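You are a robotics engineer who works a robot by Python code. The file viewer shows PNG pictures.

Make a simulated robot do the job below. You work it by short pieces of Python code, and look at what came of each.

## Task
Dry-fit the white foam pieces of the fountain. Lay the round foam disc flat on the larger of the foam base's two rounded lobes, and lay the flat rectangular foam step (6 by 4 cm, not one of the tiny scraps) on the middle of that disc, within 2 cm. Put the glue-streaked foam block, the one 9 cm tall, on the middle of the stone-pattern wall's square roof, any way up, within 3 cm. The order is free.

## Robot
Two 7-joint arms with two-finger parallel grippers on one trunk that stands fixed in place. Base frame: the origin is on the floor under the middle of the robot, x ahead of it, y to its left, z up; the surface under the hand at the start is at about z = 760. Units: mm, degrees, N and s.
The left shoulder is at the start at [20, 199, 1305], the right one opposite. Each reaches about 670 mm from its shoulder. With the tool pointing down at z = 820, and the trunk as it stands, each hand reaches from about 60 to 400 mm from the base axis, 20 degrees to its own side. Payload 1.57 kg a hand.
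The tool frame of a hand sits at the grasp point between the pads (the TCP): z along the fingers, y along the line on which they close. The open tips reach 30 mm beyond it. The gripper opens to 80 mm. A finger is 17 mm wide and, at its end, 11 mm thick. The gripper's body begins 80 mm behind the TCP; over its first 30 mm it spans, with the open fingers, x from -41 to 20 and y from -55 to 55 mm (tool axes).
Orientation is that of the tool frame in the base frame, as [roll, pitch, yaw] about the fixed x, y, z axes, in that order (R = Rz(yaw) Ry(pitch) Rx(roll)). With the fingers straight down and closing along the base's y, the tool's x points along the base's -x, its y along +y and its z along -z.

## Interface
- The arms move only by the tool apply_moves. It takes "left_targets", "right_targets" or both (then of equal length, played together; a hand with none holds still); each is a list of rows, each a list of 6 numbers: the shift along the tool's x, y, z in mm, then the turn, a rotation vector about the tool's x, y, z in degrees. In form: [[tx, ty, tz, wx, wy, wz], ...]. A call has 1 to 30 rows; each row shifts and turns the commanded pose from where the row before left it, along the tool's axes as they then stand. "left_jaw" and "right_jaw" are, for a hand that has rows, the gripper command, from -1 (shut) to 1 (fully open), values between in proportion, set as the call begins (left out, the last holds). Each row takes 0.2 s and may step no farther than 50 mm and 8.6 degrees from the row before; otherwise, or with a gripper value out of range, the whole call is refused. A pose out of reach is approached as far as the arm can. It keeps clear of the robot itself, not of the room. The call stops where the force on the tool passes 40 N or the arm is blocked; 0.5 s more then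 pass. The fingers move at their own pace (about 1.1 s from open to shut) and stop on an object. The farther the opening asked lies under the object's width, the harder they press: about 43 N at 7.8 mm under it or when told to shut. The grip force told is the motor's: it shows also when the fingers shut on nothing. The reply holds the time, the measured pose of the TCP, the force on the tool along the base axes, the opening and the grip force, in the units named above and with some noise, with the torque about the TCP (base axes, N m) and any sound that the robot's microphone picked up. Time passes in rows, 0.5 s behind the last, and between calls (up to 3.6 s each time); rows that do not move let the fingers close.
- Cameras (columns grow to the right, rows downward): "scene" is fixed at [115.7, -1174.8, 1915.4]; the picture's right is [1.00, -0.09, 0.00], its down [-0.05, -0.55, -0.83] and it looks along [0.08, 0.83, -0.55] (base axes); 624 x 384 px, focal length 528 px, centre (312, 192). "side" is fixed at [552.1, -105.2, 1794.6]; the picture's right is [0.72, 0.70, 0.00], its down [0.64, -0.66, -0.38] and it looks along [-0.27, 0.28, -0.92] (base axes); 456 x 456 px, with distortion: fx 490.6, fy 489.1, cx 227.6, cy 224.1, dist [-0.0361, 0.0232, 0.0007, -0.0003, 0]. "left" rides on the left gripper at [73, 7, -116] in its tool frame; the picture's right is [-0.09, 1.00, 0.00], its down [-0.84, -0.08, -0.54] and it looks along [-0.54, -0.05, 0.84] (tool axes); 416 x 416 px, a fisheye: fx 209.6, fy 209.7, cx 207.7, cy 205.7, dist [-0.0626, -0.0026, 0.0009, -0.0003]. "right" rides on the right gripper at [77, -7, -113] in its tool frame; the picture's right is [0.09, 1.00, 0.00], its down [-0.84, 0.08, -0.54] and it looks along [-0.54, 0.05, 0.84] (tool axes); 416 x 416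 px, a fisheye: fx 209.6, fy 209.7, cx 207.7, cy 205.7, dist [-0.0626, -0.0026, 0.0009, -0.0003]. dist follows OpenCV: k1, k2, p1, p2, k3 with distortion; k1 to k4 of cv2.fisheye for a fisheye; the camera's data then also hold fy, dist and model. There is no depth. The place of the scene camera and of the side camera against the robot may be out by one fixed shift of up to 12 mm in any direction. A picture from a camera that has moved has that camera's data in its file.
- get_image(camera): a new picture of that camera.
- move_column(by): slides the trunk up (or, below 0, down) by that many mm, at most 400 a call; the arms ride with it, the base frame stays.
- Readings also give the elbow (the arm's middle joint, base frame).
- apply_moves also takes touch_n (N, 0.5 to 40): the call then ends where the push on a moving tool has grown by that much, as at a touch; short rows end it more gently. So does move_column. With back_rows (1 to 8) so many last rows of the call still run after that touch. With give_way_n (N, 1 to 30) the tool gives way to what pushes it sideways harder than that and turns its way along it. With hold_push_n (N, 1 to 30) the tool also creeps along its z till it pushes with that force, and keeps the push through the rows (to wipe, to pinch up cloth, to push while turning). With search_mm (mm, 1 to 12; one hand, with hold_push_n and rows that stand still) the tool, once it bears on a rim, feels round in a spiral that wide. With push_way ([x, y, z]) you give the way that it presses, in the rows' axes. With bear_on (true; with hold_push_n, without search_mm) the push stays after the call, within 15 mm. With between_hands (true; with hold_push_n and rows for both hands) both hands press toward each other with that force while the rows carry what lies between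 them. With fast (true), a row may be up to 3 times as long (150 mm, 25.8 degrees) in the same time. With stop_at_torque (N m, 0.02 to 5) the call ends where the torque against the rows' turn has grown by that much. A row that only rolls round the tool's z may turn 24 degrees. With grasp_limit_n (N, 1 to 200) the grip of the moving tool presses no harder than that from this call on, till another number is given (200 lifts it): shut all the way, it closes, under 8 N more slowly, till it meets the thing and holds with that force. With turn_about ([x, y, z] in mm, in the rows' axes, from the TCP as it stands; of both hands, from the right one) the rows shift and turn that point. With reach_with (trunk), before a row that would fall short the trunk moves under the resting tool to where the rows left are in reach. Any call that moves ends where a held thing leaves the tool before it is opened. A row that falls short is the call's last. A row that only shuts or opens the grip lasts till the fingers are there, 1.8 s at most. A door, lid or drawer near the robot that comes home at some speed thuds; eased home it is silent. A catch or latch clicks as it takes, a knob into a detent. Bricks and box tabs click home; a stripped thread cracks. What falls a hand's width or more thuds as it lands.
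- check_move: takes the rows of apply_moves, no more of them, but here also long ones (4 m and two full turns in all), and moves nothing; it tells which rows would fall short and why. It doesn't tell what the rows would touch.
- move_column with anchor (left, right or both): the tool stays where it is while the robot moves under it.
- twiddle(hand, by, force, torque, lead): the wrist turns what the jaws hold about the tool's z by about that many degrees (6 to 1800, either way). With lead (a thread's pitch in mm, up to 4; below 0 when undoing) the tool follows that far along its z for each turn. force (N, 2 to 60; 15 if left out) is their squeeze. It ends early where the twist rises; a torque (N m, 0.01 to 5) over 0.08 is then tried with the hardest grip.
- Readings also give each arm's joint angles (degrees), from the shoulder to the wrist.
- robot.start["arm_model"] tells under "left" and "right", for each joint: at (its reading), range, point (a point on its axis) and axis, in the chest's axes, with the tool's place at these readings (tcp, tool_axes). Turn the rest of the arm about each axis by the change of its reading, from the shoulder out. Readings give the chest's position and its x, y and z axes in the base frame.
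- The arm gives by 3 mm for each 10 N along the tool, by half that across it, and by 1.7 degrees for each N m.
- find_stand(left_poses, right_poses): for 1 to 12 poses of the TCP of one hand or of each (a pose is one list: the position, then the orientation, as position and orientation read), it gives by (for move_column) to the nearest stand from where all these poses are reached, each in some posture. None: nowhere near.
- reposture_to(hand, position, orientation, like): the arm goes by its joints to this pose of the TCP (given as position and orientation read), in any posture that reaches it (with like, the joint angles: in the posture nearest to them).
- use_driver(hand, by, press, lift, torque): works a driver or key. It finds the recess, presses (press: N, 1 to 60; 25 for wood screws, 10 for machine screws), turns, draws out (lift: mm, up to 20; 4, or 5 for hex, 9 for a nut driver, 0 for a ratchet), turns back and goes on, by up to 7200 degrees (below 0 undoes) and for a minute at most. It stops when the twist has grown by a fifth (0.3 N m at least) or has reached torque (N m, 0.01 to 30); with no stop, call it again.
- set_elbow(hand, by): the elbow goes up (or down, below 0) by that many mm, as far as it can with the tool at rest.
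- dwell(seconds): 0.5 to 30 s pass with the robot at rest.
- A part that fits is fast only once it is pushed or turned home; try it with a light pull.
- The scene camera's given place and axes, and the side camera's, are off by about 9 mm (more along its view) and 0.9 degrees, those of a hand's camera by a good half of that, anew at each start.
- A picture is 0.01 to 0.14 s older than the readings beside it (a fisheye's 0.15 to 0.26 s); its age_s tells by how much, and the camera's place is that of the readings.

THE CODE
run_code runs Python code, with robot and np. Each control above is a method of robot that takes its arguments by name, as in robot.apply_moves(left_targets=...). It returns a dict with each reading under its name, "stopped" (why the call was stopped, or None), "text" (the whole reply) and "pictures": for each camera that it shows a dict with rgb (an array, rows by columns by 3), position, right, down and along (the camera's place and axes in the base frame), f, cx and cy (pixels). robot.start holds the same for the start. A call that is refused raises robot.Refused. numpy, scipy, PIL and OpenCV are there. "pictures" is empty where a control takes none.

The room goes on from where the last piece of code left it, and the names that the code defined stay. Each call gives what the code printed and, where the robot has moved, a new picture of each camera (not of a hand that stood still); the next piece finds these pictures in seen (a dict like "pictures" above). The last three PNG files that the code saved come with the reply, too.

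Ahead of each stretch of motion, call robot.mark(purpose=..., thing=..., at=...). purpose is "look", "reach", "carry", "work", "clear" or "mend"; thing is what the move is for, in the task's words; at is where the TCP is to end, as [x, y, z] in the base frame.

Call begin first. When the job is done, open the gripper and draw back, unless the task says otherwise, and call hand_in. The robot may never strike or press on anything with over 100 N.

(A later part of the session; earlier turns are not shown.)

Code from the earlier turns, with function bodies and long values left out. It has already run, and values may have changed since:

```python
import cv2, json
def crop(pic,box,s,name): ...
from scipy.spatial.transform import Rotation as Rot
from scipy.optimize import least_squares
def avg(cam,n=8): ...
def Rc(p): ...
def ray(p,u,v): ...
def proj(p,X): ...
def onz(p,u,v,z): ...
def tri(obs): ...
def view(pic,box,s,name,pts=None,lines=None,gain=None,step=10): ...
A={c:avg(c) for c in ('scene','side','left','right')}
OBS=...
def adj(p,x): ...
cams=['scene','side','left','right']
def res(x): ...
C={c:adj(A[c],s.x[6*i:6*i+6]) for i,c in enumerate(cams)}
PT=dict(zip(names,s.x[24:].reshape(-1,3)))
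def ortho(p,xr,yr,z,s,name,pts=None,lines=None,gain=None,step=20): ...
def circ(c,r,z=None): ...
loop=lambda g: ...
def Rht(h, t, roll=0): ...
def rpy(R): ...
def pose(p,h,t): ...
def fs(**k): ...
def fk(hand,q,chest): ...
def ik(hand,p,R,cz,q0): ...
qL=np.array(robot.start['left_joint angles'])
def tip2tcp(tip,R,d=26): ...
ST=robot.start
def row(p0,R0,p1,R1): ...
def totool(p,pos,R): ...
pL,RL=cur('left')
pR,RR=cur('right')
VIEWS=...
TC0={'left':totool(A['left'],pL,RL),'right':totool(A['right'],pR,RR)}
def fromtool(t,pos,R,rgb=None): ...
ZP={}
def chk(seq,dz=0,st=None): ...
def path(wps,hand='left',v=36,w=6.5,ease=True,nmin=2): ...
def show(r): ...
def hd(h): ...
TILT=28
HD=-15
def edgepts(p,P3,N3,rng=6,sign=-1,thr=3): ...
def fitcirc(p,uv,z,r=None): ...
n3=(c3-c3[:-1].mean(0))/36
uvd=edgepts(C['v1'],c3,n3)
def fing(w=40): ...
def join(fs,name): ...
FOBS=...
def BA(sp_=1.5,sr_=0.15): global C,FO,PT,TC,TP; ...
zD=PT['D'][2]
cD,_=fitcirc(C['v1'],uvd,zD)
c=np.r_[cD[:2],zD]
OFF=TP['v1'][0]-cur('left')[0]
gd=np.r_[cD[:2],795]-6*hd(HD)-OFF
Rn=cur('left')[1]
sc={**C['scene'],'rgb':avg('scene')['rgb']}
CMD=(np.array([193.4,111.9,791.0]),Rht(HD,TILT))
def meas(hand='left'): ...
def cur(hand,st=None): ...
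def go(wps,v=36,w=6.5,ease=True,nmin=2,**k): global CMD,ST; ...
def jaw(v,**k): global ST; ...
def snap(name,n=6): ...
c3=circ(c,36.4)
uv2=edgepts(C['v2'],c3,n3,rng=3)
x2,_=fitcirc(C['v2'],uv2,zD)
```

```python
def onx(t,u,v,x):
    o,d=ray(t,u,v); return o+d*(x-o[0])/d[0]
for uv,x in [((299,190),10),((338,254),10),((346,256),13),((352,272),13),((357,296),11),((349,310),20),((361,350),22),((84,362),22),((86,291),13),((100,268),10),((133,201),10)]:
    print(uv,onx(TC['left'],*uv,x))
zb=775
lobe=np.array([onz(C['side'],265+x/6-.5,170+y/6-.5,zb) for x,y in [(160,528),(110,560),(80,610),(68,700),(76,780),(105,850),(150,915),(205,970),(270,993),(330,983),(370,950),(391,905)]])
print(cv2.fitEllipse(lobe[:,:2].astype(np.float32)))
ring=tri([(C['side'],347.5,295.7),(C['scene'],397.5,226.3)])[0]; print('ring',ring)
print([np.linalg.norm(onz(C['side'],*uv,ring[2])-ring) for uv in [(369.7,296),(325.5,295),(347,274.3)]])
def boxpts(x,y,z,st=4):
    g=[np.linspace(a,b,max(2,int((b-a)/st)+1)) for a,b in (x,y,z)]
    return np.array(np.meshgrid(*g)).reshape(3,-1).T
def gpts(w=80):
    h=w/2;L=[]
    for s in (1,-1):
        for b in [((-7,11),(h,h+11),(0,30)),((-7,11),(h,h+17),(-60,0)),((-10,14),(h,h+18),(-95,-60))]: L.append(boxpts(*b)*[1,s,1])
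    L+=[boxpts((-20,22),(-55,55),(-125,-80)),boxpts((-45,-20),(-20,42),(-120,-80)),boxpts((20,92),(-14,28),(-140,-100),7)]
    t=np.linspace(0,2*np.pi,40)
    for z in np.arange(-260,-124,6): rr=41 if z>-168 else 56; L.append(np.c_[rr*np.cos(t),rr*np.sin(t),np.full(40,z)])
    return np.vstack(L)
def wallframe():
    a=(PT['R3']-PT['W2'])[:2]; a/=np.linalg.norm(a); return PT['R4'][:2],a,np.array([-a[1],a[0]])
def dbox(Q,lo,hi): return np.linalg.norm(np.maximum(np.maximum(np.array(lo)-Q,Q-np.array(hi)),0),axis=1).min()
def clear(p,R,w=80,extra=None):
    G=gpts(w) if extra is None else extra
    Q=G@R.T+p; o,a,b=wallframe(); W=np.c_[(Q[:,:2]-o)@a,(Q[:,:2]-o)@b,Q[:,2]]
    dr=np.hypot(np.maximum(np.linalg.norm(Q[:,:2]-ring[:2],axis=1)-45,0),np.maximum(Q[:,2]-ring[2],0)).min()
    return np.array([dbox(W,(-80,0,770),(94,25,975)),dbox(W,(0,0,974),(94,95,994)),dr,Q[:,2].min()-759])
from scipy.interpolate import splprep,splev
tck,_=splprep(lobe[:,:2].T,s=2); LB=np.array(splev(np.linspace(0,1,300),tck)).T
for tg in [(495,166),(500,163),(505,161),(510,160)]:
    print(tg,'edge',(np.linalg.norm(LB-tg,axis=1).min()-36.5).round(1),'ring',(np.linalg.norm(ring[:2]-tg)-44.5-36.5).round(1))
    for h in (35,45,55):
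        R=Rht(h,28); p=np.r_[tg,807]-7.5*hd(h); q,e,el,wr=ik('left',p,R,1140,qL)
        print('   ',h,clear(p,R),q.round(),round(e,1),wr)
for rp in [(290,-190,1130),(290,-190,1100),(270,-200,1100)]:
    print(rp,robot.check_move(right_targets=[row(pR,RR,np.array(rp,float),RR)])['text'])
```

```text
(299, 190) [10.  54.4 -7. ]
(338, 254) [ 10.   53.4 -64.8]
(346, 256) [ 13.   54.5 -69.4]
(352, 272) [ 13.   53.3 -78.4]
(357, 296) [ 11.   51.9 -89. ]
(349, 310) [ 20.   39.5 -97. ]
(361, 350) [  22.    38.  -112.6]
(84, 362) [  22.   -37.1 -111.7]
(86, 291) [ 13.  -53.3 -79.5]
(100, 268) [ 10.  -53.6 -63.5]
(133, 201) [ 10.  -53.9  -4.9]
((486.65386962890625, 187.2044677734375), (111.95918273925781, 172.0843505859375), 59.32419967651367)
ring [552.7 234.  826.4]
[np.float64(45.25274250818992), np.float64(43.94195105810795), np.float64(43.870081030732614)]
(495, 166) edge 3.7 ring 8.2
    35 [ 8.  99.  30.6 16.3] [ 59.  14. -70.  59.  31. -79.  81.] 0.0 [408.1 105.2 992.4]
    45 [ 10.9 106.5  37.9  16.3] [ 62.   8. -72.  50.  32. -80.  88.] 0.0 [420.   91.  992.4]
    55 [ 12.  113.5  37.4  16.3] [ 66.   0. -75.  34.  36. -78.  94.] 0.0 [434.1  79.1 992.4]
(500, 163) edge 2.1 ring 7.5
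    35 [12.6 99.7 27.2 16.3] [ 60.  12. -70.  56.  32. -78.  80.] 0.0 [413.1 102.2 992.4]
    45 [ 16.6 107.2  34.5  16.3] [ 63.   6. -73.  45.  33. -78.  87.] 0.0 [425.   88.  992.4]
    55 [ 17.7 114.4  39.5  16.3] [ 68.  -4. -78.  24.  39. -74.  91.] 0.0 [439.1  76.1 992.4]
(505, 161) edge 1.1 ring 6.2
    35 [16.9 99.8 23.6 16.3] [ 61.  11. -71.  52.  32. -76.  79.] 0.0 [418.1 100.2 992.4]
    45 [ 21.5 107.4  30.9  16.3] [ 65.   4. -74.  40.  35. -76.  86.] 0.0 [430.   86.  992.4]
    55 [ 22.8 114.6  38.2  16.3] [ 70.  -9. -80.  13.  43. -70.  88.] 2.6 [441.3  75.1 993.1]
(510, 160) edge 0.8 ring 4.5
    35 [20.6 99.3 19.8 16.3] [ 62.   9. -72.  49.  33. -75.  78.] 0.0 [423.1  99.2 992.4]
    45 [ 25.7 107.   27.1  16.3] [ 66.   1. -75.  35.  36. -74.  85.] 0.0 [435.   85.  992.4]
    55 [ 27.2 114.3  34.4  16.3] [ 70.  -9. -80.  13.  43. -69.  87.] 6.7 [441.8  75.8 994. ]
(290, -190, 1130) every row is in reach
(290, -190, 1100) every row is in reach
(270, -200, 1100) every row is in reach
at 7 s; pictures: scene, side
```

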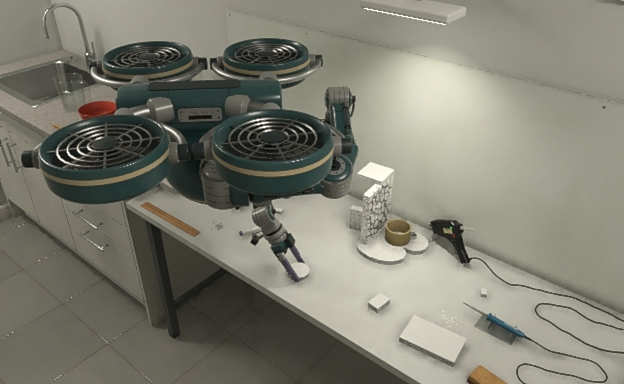

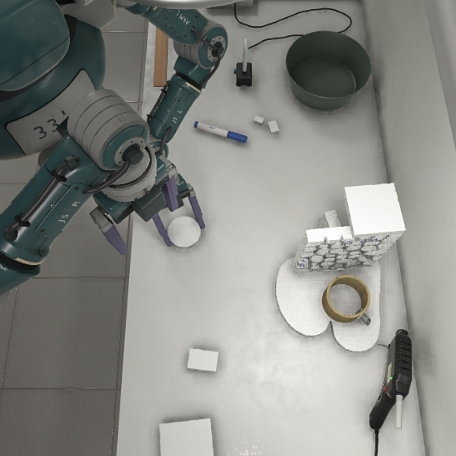

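```python
RP=np.array([290,-180,1130.])
def chk(seq,dz=0,rp=None):
    rows=[];p,R=CMD
    for k,(p1,h,t,*d) in enumerate(seq):
        R1=Rht(h,t);p1=np.array(p1,float)+[0,0,d[0] if d else dz]; rows.append(row(p,R,p1,R1)); p,R=p1,R1
    kw={} if rp is None else dict(right_targets=[row(pR,RR,rp,RR)]+[[0]*6]*(len(rows)-1))
    return robot.check_move(left_targets=rows,**kw)['text']
tg=np.array([499,166.]); pl=np.r_[tg,807]-7.5*hd(45)
seq=[((200,110,818),-13,28,0),((385,82,835),35,28,0),((385,82,835),35,28),((450,115,830),45,28),(pl+[0,0,15],45,28),(pl,45,28),(pl+[0,0,25],45,28),((455,100,835),35,28),((420,-35,830),-53,28),((425,-50,792),-53,28),((425,-50,830),-53,28),((450,100,840),35,28),(pl+[0,0,30],45,28),(pl+[0,0,12],45,28),(pl+[0,0,40],45,28),((420,105,850),35,28),((330,180,850),0,40),((330,330,850),-25,50),((365,368,840),-31,52),((420,335,820),-31,52),((355,374,840),-31,52),((355,374,1080),-31,52),((480,336,1080),-31,52),((480,336,1055),-31,52)]
for dz in (140,160,180): print(dz,chk(seq,dz,RP))
print('no park',chk(seq,160))
```

```text
140 left hand would fall short: row 23 (row 23: the arm would meet the robot's body; short by 35.0 mm and 0.0 degrees; another posture of the arm reaches the last pose; with reach_with the robot looks for a place from which the rows are in reach)
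160 every row is in reach
180 every row is in reach
no park left hand would fall short: row 3, 4, 5, 6, 7, 8, 9, 10, 11, 12, 13, 14, 15, 16, 17, 18, 19, 20, 21, 22, 23, 24 (row 3: the arm would meet the other arm; short by 44.0 mm and 0.0 degrees; another posture of the arm reaches the last pose; with reach_with the robot looks for a place from which the rows are in reach)
at 7 s; pictures: scene, side
```

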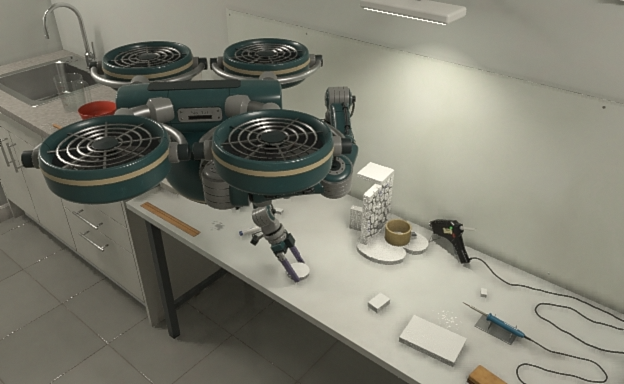

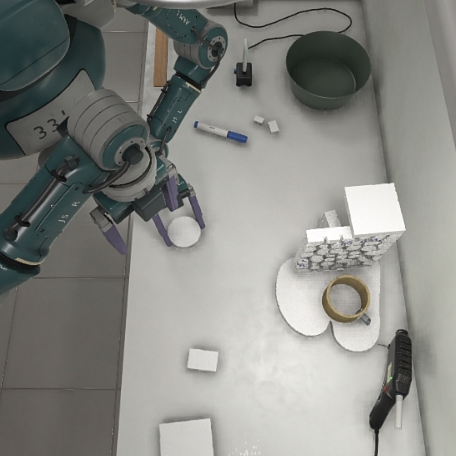

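```python
robot.mark(purpose='carry',thing='round foam disc',at=[float(x) for x in pl])
wps=[((197,111,812),Rht(-14,28)),((385,82,835),Rht(35,28))]
rows,poses=path(wps,v=28,w=6)
n=len(rows); wt=np.ones(n); wt[[0,-1]]=.4; wt[[1,-2]]=.8; wt/=wt.sum()
rr=[[float(x) for x in np.r_[RR.T@(RP-pR)*k,0,0,0]] for k in wt]
t=robot.check_move(left_targets=rows,right_targets=rr)['text']; print(t,n)
if 'every row' in t:
    r=go(wps,v=28,w=6,right_targets=rr)
    print(r['right_position'],r['right_elbow'])
```

```text
every row is in reach 11
{'stopped': "stopped in row 9 (right hand): the arm was blocked (arm near the robot's body); the commanded pose is now the measured one", 'clock': 9.2, 'left_position': [289.1, 94.5, 834.0], 'left_orientation': [-179.9, 28.0, -169.5], 'left_wrist_force': [-0.1, -1.0, 0.0], 'left_width': 72.4, 'left_gripper_force': 11.3, 'left_joint angles': [19.1, 22.5, -74.0, 92.1, -3.6, -73.0, 85.8], 'left_elbow': [99.9, 268.7, 1089.9], 'chest position': [-0.5, -1.1, 1306.9]}
["left joints allow a turn about the tool's z of: [310.0, -130.0]", "right joints allow a turn about the tool's z of: [30.0, -250.0]", 'stops so far: 1', "stopped in row 9 (right hand): the arm was blocked (arm near the robot's body); the commanded pose is now the measured one"]
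rows 11 err [-95.9  12.5  -1. ] [ -0.1  -0.  -24.5]
[293.5, -126.9, 1153.2] [222.8, -326.1, 1299.0]
at 9 s; pictures: scene, right, left, side
```

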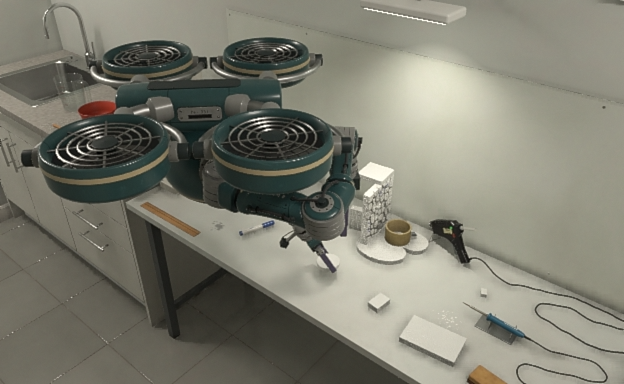

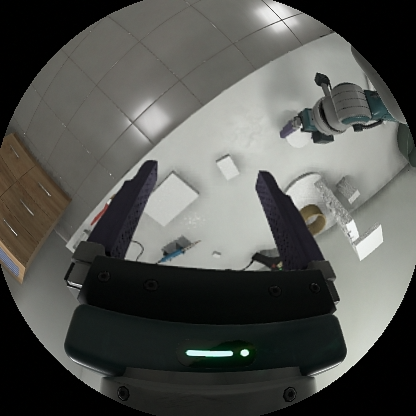

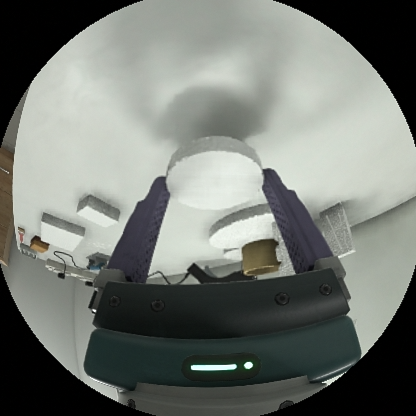

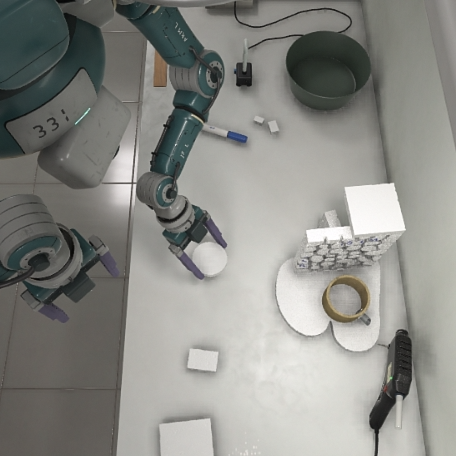

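```python
print(r['text'])
print('pod corner',tri([(C['right'],207,57),(C['side'],93,187)]))
pR2,RR2=meas('right')
_,_,o=fk('right',r['right_joint angles'],np.array(r['chest position'])); print(np.array(o))
view(seen['scene'],(190,90,400,290),5,'a.png'); view(seen['right'],(260,20,416,270),4,'b.png')
```

```text
clock: 9.2
left_position: [289.1, 94.5, 834.0]
left_orientation: [-179.9, 28.0, -169.5]
left_wrist_force: [-0.1, -1.0, 0.0]
left_moment: [0.03, -0.01, 0.01]
left_width: 72.4
left_gripper_force: 11.3
left_joint angles: [19.1, 22.5, -74.0, 92.1, -3.6, -73.0, 85.8]
left_elbow: [99.9, 268.7, 1089.9]
right_position: [293.5, -126.9, 1153.2]
right_orientation: [-179.9, 0.0, -179.9]
right_wrist_force: [0.7, -0.3, -0.4]
right_moment: [0.0, 0.0, 0.02]
right_width: 79.8
right_gripper_force: 0.0
right_joint angles: [85.7, 37.8, -70.8, 115.9, 94.3, -106.4, 78.1]
right_elbow: [222.8, -326.1, 1299.0]
left joints allow a turn about the tool's z of: [310.0, -130.0]
right joints allow a turn about the tool's z of: [30.0, -250.0]
trunk travel left (down, up): [-679.0, 561.0]
chest position: [-0.5, -1.1, 1306.9]
chest axes: [[1.0, -0.0001, 0.0003], [0.0001, 1.0, -0.0006], [-0.0003, 0.0006, 1.0]]
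stops so far: 1
stopped in row 9 (right hand): the arm was blocked (arm near the robot's body); the commanded pose is now the measured one
pod corner (array([ 204.2,  -18.4, 1184.9]), [np.float64(2.710126566240603), np.float64(2.7101265662406147)])
[[  19.5 -138.9 1306.9]
 [  19.5 -200.  1306.9]
 [  76.  -244.  1302.7]
 [ 223.7 -327.1 1300.2]
 [ 263.1 -266.6 1321.9]
 [ 292.7 -125.7 1364.3]
 [ 292.7 -125.8 1309.3]]
at 9 s; pictures: a.png, b.png
```

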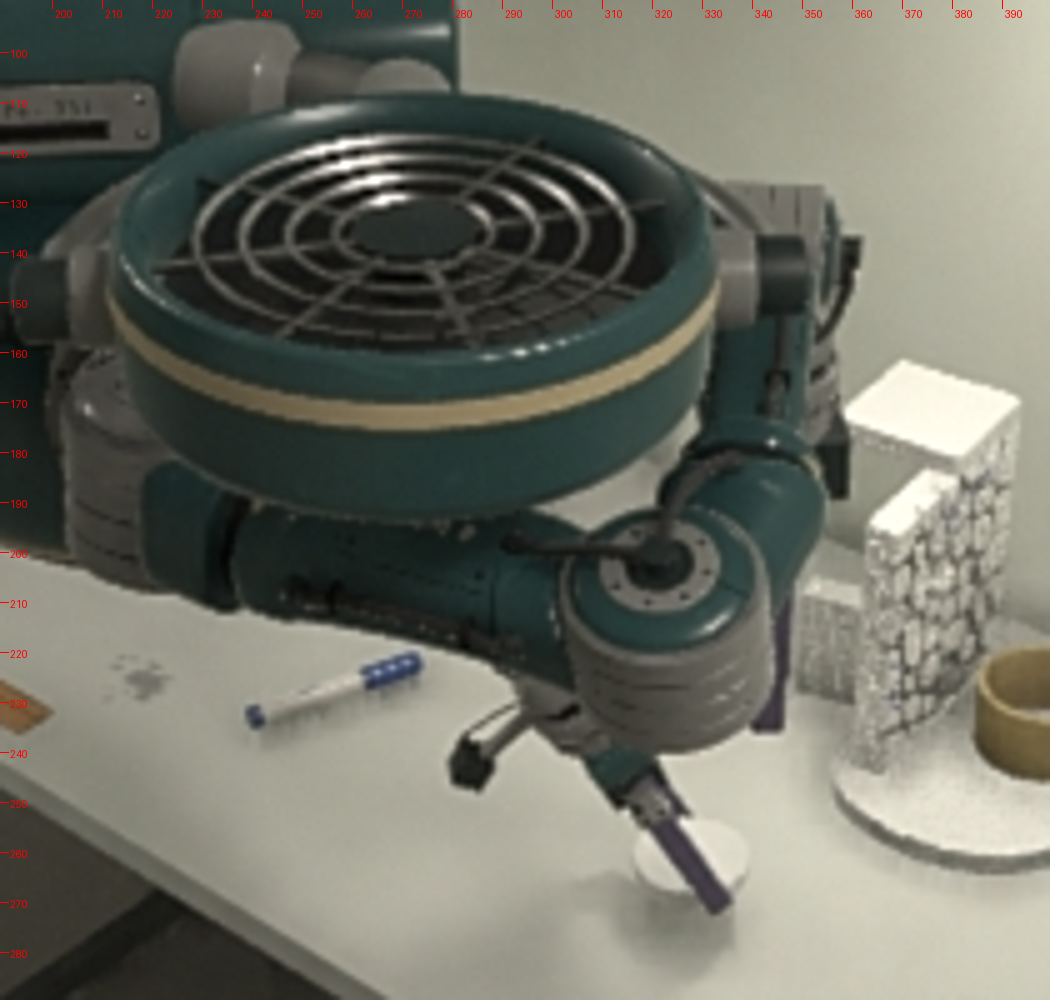

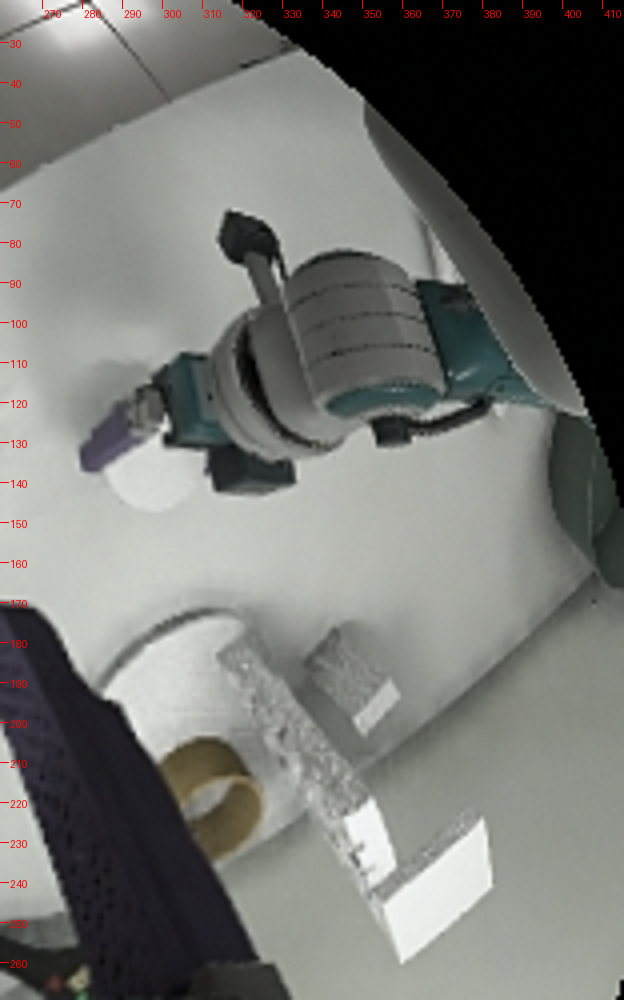

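```python
p_,R_,_=fk('left',r['left_joint angles'],np.array(r['chest position'])); print(p_,CMD[0])
seq2=[((408,98,848),28,28,0),((408,98,848),28,28)]+seq[3:]
t=chk(seq2,160); print(t)
if 'every row' in t:
    robot.mark(purpose='carry',thing='round foam disc',at=[float(x) for x in pl])
    r=go([((408,98,848),Rht(28,28))],v=26,w=5)
    if r and r['stopped'] is None:
        r=robot.move_column(by=-160,anchor='left'); ST={**ST,**r}; show(r); print(r['right_position'])
```

```text
[288.7  94.2 833. ] [289.1  94.5 834. ]
every row is in reach
{'stopped': None, 'clock': 11.2, 'left_position': [407.4, 98.9, 844.4], 'left_orientation': [-179.9, 28.1, -152.0], 'left_wrist_force': [-0.4, 0.7, -0.1], 'left_width': 72.3, 'left_gripper_force': 10.1, 'left_joint angles': [34.8, 3.1, -62.0, 54.5, 4.0, -67.6, 83.9], 'left_elbow': [167.3, 191.4, 1118.9], 'chest position': [-0.7, -0.7, 1306.9]}
["left joints allow a turn about the tool's z of: [290.0, -110.0]", 'stops so far: 1']
rows 7 err [-0.6  0.9 -3.6] [-0.  -0.1 -0. ]
{'stopped': None, 'clock': 14.0, 'left_position': [407.4, 99.4, 844.8], 'left_orientation': [-179.9, 28.1, -152.0], 'left_wrist_force': [-1.0, 0.3, -0.7], 'left_width': 72.3, 'left_gripper_force': 10.5, 'left_joint angles': [43.9, 12.6, -56.1, 93.8, 15.1, -104.4, 79.6], 'left_elbow': [196.6, 229.2, 980.8], 'chest position': [0.1, -0.2, 1144.1]}
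['stops so far: 1']
[294.0, -124.8, 993.9]
at 14 s; pictures: scene, right, left, side
```

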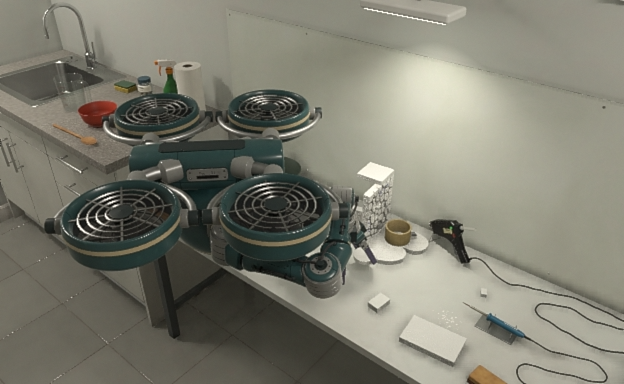

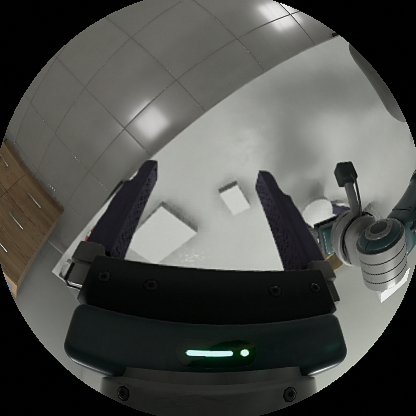

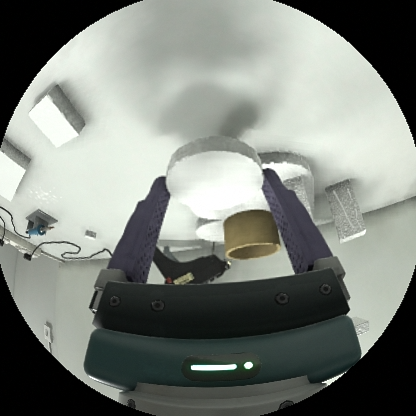

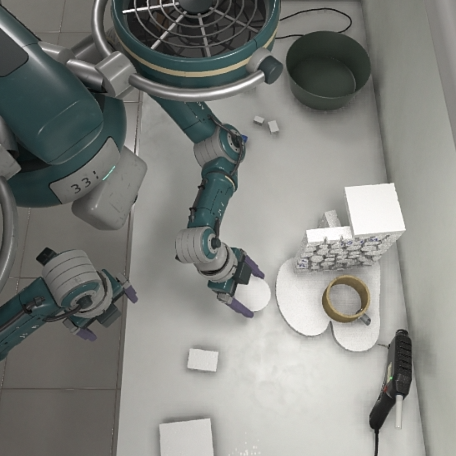

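```python
p_,R_,_=fk('left',r['left_joint angles'],np.array(r['chest position'])); print(p_)
CMD=(np.array([407.4,99.1,844.6]),Rht(28,28.05))
snap('v4')
o,a,b=wallframe()
def wp(x,y,z): return np.r_[o+x*a+y*b,z]
def model_lines():
    W1,W2=PT['W1'],PT['W2']
    dn=lambda P_,z:[[P_[0],P_[1],k] for k in np.linspace(z,P_[2],10)]
    return [loop('S'),loop('B'),loop('R'),dn(W1,775),dn(W2,775),circ(ring,44.5),circ(ring,44.5,775),np.c_[LB,np.full(300,775)]]+[dn(PT['B%d'%i],759) for i in (1,2,3,4)]
view(C['v4'],(170,130,380,280),5,'a.png',lines=model_lines())
view(C['v4'],(15,70,100,160),10,'b.png',lines=[loop('S')],step=5)
pr=avg('right',6); VIEWS['r2']=('right',pr,meas('right')); C['r2']=fromtool(TC['right'],*meas('right'),pr['rgb'])
view(C['r2'],(205,170,265,230),14,'c.png',lines=[loop('S')],step=5)
```

```text
[407.8  98.7 846. ]
at 14 s; pictures: a.png, b.png, c.png
```

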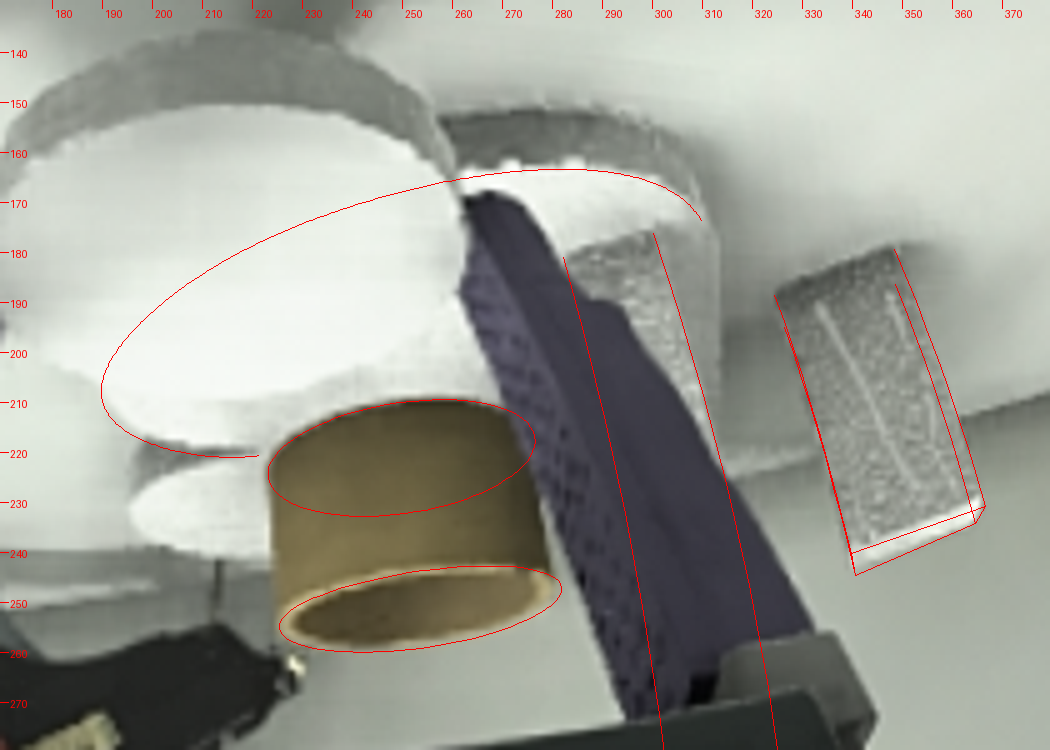

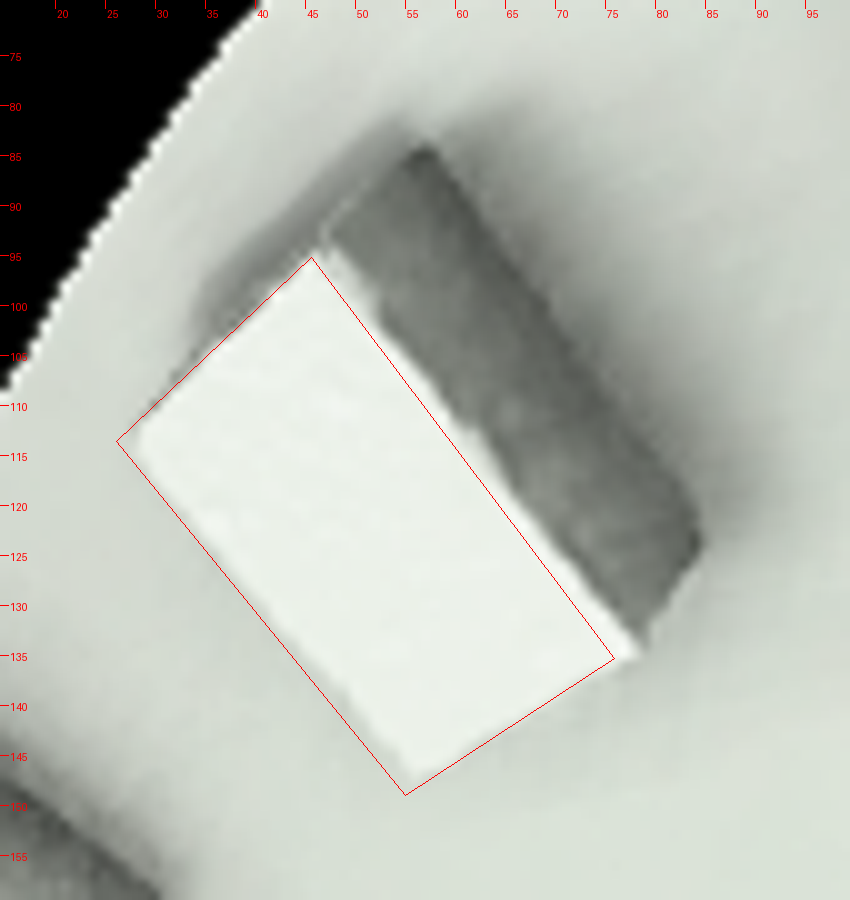

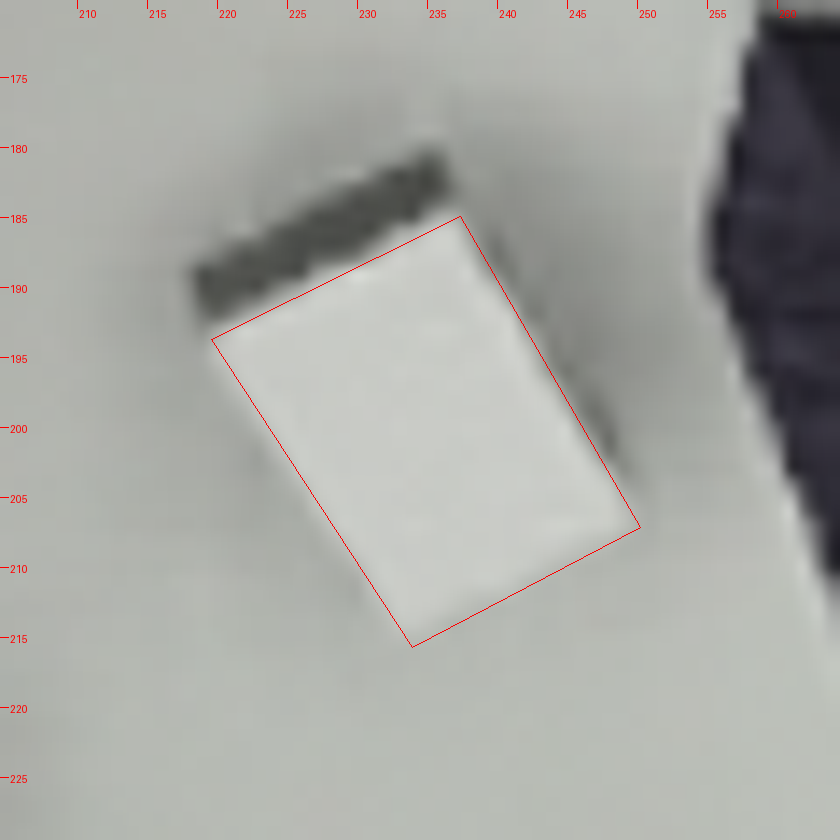

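```python
for n,uv in dict(S1=(47,93.3),S2=(78.8,134.5),S3=(56,147.8),S4=(27.3,112.7),B1=(365.6,228.8),B4=(339.8,239.6),B3=(340.7,243.7),B2=(364.6,233)).items(): OBS[n]['v4']=uv
for n,uv in dict(S1=(237.3,184),S2=(250.3,206.5),S3=(233.8,215.2),S4=(219.3,192.8)).items(): OBS[n]['r2']=uv
OBS['ring']=dict(side=(347.5,295.7),scene=(397.5,226.3),v4=tuple(proj(C['v4'],ring)[0]+[-0.6,-0.9]))
BA(0.9,0.15); ring=PT['ring']
print(onz(C['v4'],282,180.3,774),onz(C['v4'],299.5,175.3,774))
tg=np.array([498.5,166.]); R45=Rht(45,28); pl=np.r_[tg,806]-7.5*hd(45)
wps=[(pl+[0,0,26]-42*hd(45)+[3,-3,0],Rht(42,28)),(pl+[0,0,14]-6*hd(45),R45)]
rows,poses=path(wps,v=16,w=4); cl=np.array([clear(p,R,73) for p,R in poses]); print(cl.T)
if cl[:,0].min()>11:
    r=go(wps,v=16,w=4)
    snap('v5'); view(C['v5'],(130,90,390,290),4,'a.png',lines=model_lines())
    S1={**C['side'],'rgb':avg('side')['rgb']}; sc={**C['scene'],'rgb':avg('scene')['rgb']}
    view(S1,(220,215,380,355),6,'b.png'); view(sc,(330,170,430,280),9,'c.png')
```

```text
[[-1.33, -3.43, -2.42, 0.39, -0.16, -0.28], [-8.51, -0.97, -3.89, -0.17, -0.54, 0.55], [0.47, -5.2, -1.16, 0.29, 0.14, -0.11], [-6.21, 2.44, -3.83, -0.19, -0.68, -0.77]] finger [ 2.2 -0.1] rms 0.63 max 2.1
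{'left': array([ 0.8, -1. , -1.3, -0.2,  0. ,  0. ]), 'right': array([-0.1,  0.2,  0.3, -0. ,  0. ,  0.1]), 'v1': array([-0.5,  0.7,  0.4,  0.1, -0. ,  0. ]), 'v2': array([-0.3,  0.3, -0.5,  0. ,  0. ,  0. ]), 'v4': array([-0. , -0.4,  0.8,  0. , -0. ,  0. ]), 'r2': array([ 0.3,  0.2,  0.2,  0. , -0. ,  0. ])}
R [483.1 333.5 992. ] [(92.6, 49.9), (93.4, -40.3), (91.1, -129.5), (94.2, 140.6)]
S [429.1 -55.6 773.9] [(57.7, 37.4), (37.8, -52.6), (58.3, -142.6), (37.7, 126.5)]
B [427.1 330.7 844.4] [(23.4, 59.7), (44.2, -30.9), (24.0, -118.7), (44.9, 148.5)]
{'D': array([199.1, 111.3, 770.3]), 'sc': array([151.2, 456.1, 768. ]), 'mk': array([ 87.8, 361.9, 767.8]), 'sc2': array([759.3, -41. , 770. ]), 'L1': array([ 456.8, -199.2,  775.1]), 'L2': array([ 518.2, -123.2,  775.2]), 'W1': array([421.4, 222.6, 973.1]), 'W2': array([439.2, 207.1, 972.7]), 'N': array([560.8, 185.1, 775.2]), 'ring': array([552.9, 233.5, 825.6])}
[439.8 207.6 774. ] [422.  222.4 774. ]
[[ 66.7  63.3  56.4  48.2  40.6  34.2  29.8  23.   18.7  17.3]
 [169.5 166.1 159.1 150.4 141.7 133.2 124.8 116.  108.3 104.4]
 [126.4 121.8 112.4 100.4  88.5  76.7  65.   53.   43.6  39. ]
 [ 54.   53.3  51.7  49.2  46.3  43.1  39.6  35.3  31.4  29.3]]
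{'stopped': None, 'clock': 16.2, 'left_position': [489.7, 157.0, 821.4], 'left_orientation': [-180.0, 28.0, -135.2], 'left_wrist_force': [-0.5, -0.4, 1.1], 'left_width': 72.3, 'left_gripper_force': 10.2, 'left_joint angles': [55.0, 4.0, -49.8, 51.5, 13.3, -86.2, 78.9], 'left_elbow': [226.0, 195.9, 1019.6], 'chest position': [0.2, -0.2, 1144.5]}
["left joints allow a turn about the tool's z of: [270.0, -110.0]", 'stops so far: 1']
rows 9 err [0.7 0.5 1.4] [-0.  -0.  -0.2]
at 16 s; pictures: scene, left, side, a.png, b.png, c.png
```

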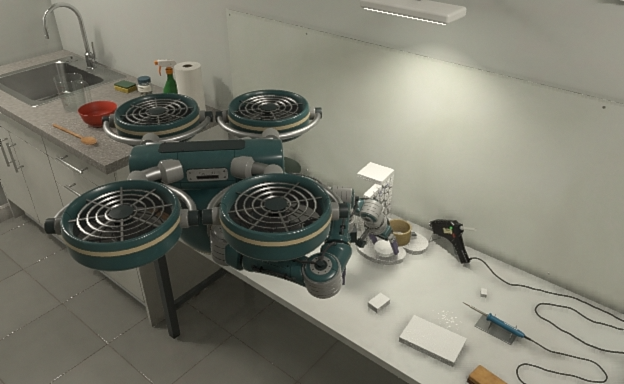

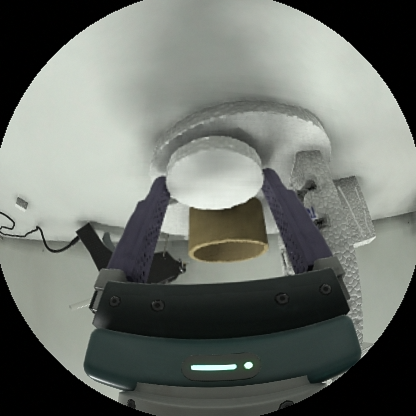

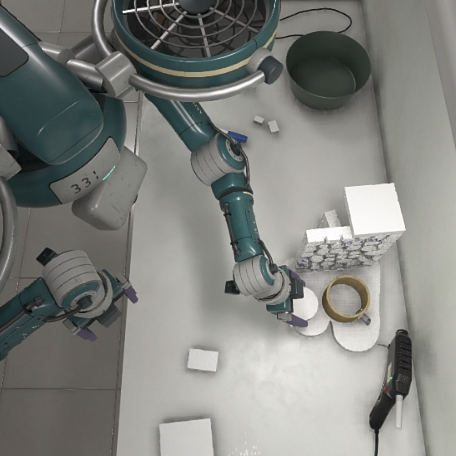

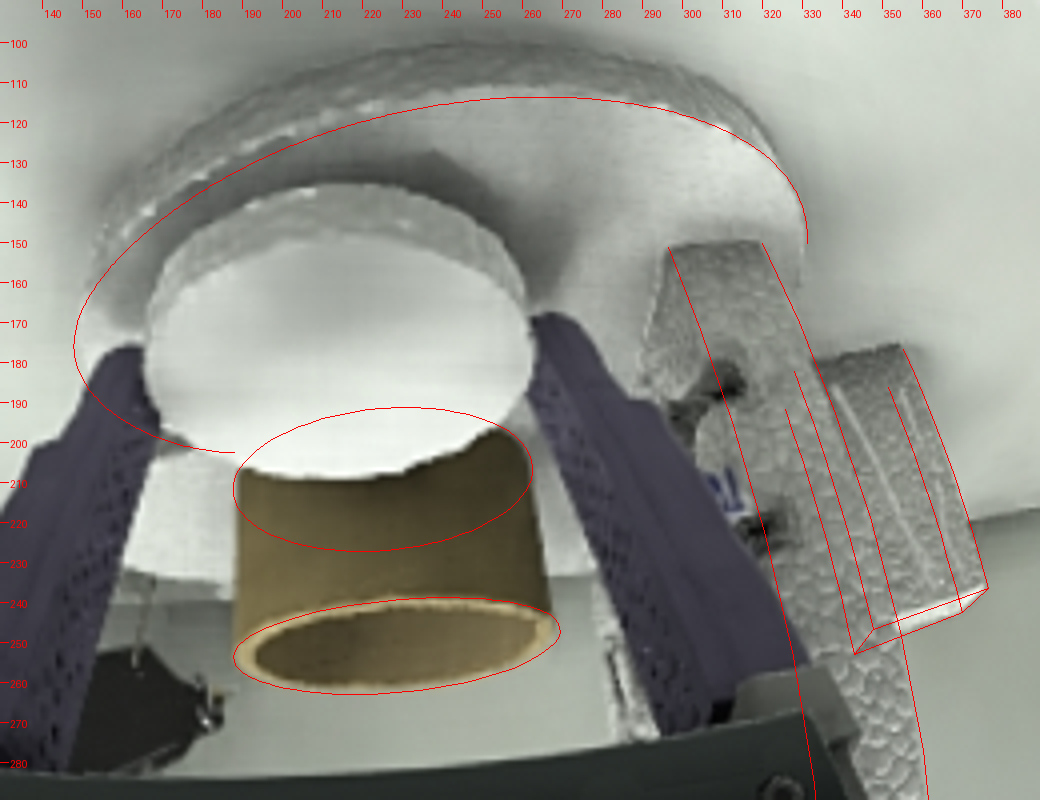

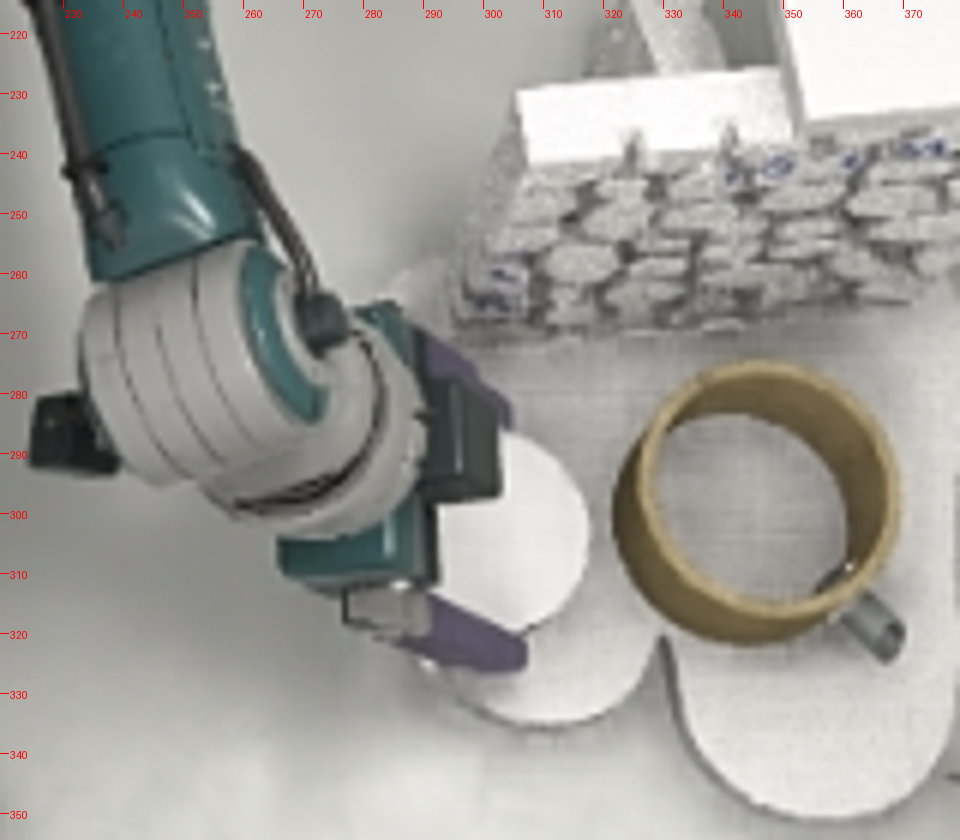

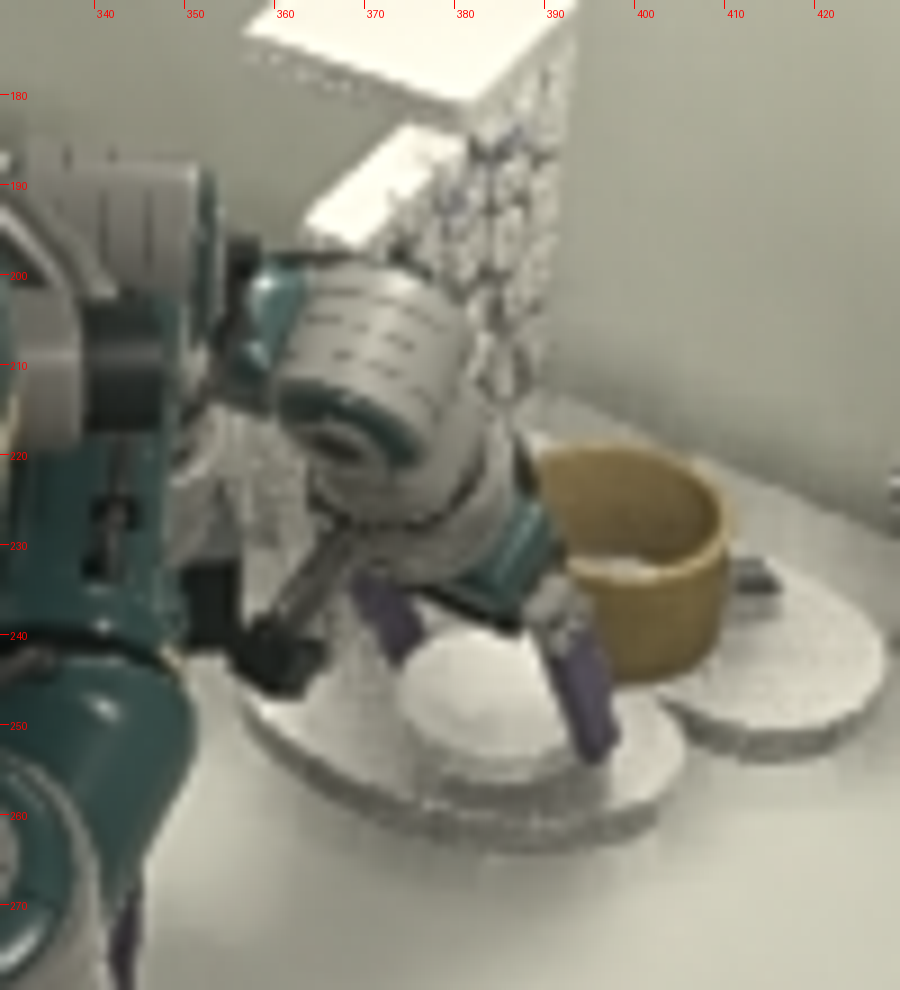

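```python
pl2=pl+[-1,0,0]
r=go([(pl2+[0,0,5],R45),(pl2+[0,0,-1.5],R45)],v=3,touch_n=2.0)
snap('v6'); view(C['v6'],(130,90,390,290),4,'a.png',lines=model_lines())
sc={**C['scene'],'rgb':avg('scene')['rgb']}; view(sc,(345,215,430,275),11,'c.png')
```

```text
{'stopped': "stopped in row 8 (left hand): the force on the tool changed by as much as was asked; the commanded pose now lies on the row's line, as far along as the tool got", 'clock': 18.2, 'left_position': [493.8, 158.3, 809.6], 'left_orientation': [180.0, 28.1, -135.2], 'left_wrist_force': [0.4, 1.0, 0.5], 'left_width': 72.3, 'left_gripper_force': 10.6, 'left_joint angles': [55.3, 2.5, -49.9, 45.8, 12.8, -81.8, 78.4], 'left_elbow': [228.1, 188.6, 1022.7], 'chest position': [0.2, -0.2, 1144.4]}
["left joints allow a turn about the tool's z of: [270.0, -110.0]", 'stops so far: 1', "stopped in row 8 (left hand): the force on the tool changed by as much as was asked; the commanded pose now lies on the row's line, as far along as the tool got"]
rows 8 err [ 1.6 -2.4  5.1] [ 0.1 -0.1 -0.2]
at 18 s; pictures: scene, left, side, a.png, c.png
```

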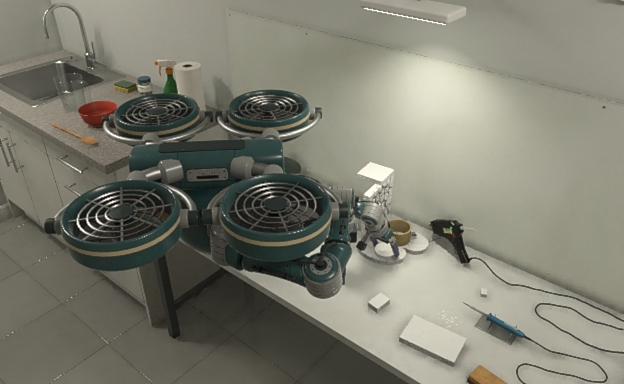

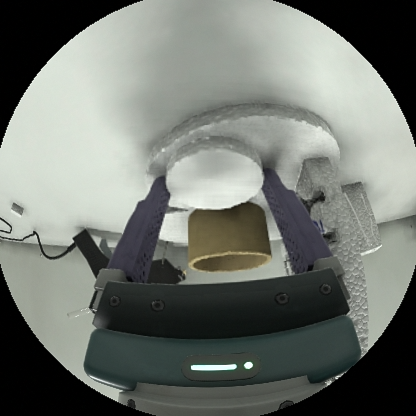

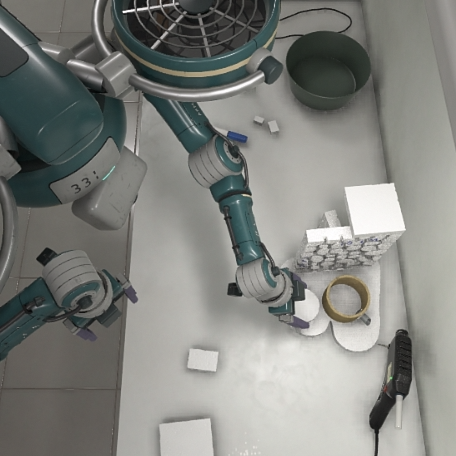

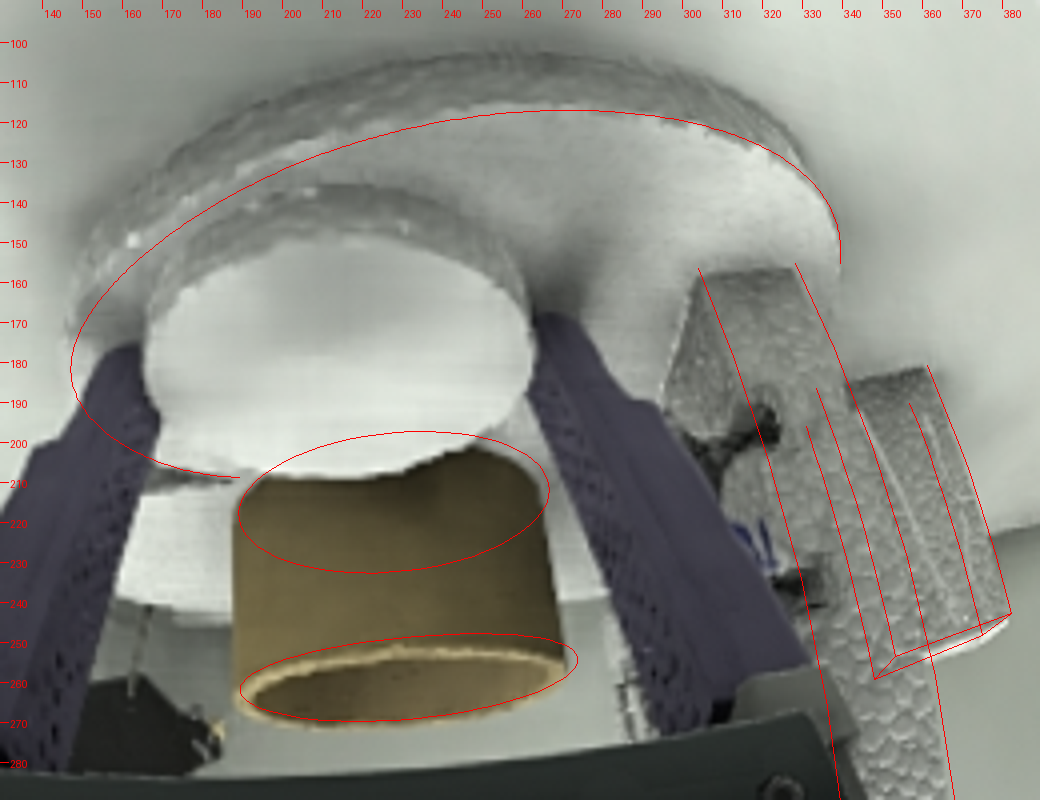

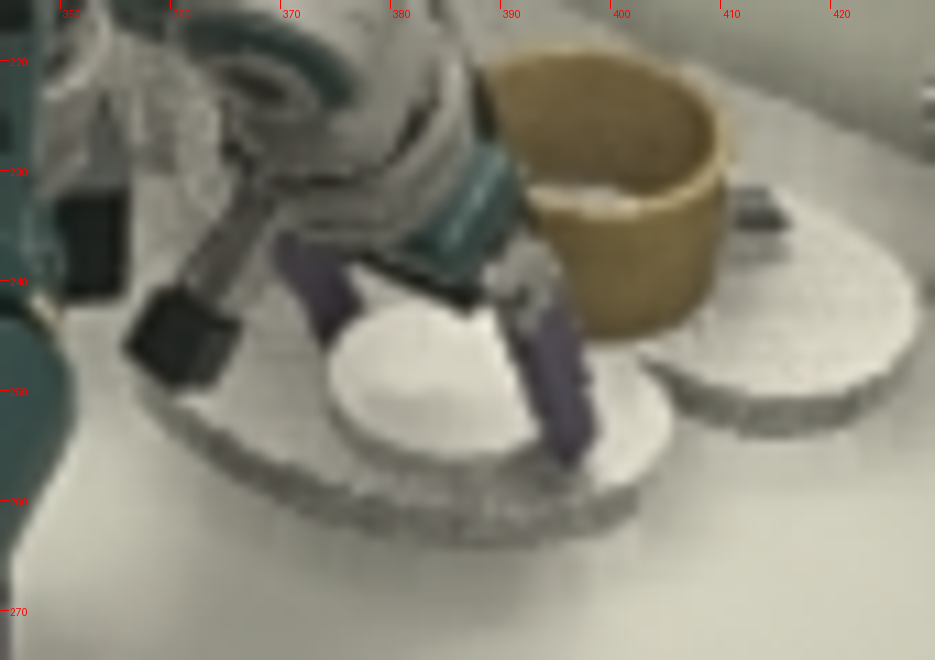

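```python
def loc(P3,uv,guess,R):
    f=lambda x:(proj(fromtool(TC['left'],x,R),np.array(P3))-np.array(uv)).ravel()
    s=least_squares(f,guess); return s.x,np.std(s.fun)
P3=[np.r_[PT['W2'][:2],774.5],np.r_[PT['W1'][:2],774.5],ring,PT['B1']]
uv=[(302.7,157.7),(327.3,156.2),proj(C['v6'],ring)[0]+[-1.8,2],(382.3,244)]
print(loc(P3,uv,CMD[0],R45),fk('left',r['left_joint angles'],np.array(r['chest position']))[0])
del VIEWS['v6']
CMD=(np.r_[pl2[:2],808.0],R45)
robot.mark(purpose='clear',thing='round foam disc',at=[float(x) for x in CMD[0]+[0,0,24]-10*hd(45)])
r=jaw(1)
if r['left_width']>78:
    hs=-52.7; Rs=Rht(hs,28); Sc=np.mean([PT['S%d'%i] for i in (1,2,3,4)],0)
    gs=np.r_[Sc[:2],793.5]-8*hd(hs)
    wps=[(CMD[0]+[0,0,22]-9*hd(45),R45),((458,108,842),Rht(36,28)),((428,25,842),Rht(-12,28)),(gs+[0,0,30]-9*hd(hs),Rs)]
    rows,poses=path(wps,v=16,w=7); print(len(rows),np.array([clear(p,R,80)[0] for p,R in poses]))
    robot.mark(purpose='reach',thing='flat rectangular foam step',at=[float(x) for x in gs])
    r=go(wps,v=16,w=7)
    snap('v7'); view(C['v7'],(140,90,290,220),7,'a.png',lines=[loop('S')])
    S1={**C['side'],'rgb':avg('side')['rgb']}; sc={**C['scene'],'rgb':avg('scene')['rgb']}
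    view(S1,(260,230,390,360),7,'b.png',gain=(120,255)); view(sc,(345,215,430,275),11,'c.png')
```

```text
(array([493.1, 160.1, 807.8]), np.float64(0.3203950369447372)) [494.4 158.9 809.5]
{'stopped': None, 'clock': 19.0, 'left_position': [493.3, 158.2, 809.6], 'left_orientation': [180.0, 28.1, -135.2], 'left_wrist_force': [0.5, -0.2, -0.3], 'left_width': 80.1, 'left_gripper_force': 0.0, 'left_joint angles': [55.1, 2.6, -49.9, 46.1, 12.7, -82.0, 78.5], 'left_elbow': [227.4, 192.9, 1020.3], 'chest position': [0.2, -0.2, 1144.4]}
["left joints allow a turn about the tool's z of: [270.0, -110.0]", 'stops so far: 1']
20 [ 13.1  12.8  12.9  14.5  24.1  34.2  46.2  57.3  68.5  79.4  89.4 100.4
 112.1 120.9 128.3 133.3 136.6 137.5 137.  135.7 135.1]
{'stopped': None, 'clock': 23.4, 'left_position': [418.6, -42.4, 824.6], 'left_orientation': [179.9, 27.9, 127.2], 'left_wrist_force': [-0.4, 0.3, 0.0], 'left_width': 80.1, 'left_gripper_force': 0.0, 'left_joint angles': [52.5, 7.3, -63.8, 73.3, 47.3, -67.7, 2.5], 'left_elbow': [217.5, 206.3, 1006.2], 'chest position': [0.2, -0.2, 1143.8]}
["left joints allow a turn about the tool's z of: [190.0, -190.0]", 'stops so far: 1']
rows 20 err [-0.2 -0.3  1.1] [ 0.1 -0.  -0.1]
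at 23 s; pictures: scene, left, side, a.png, b.png, c.png
```

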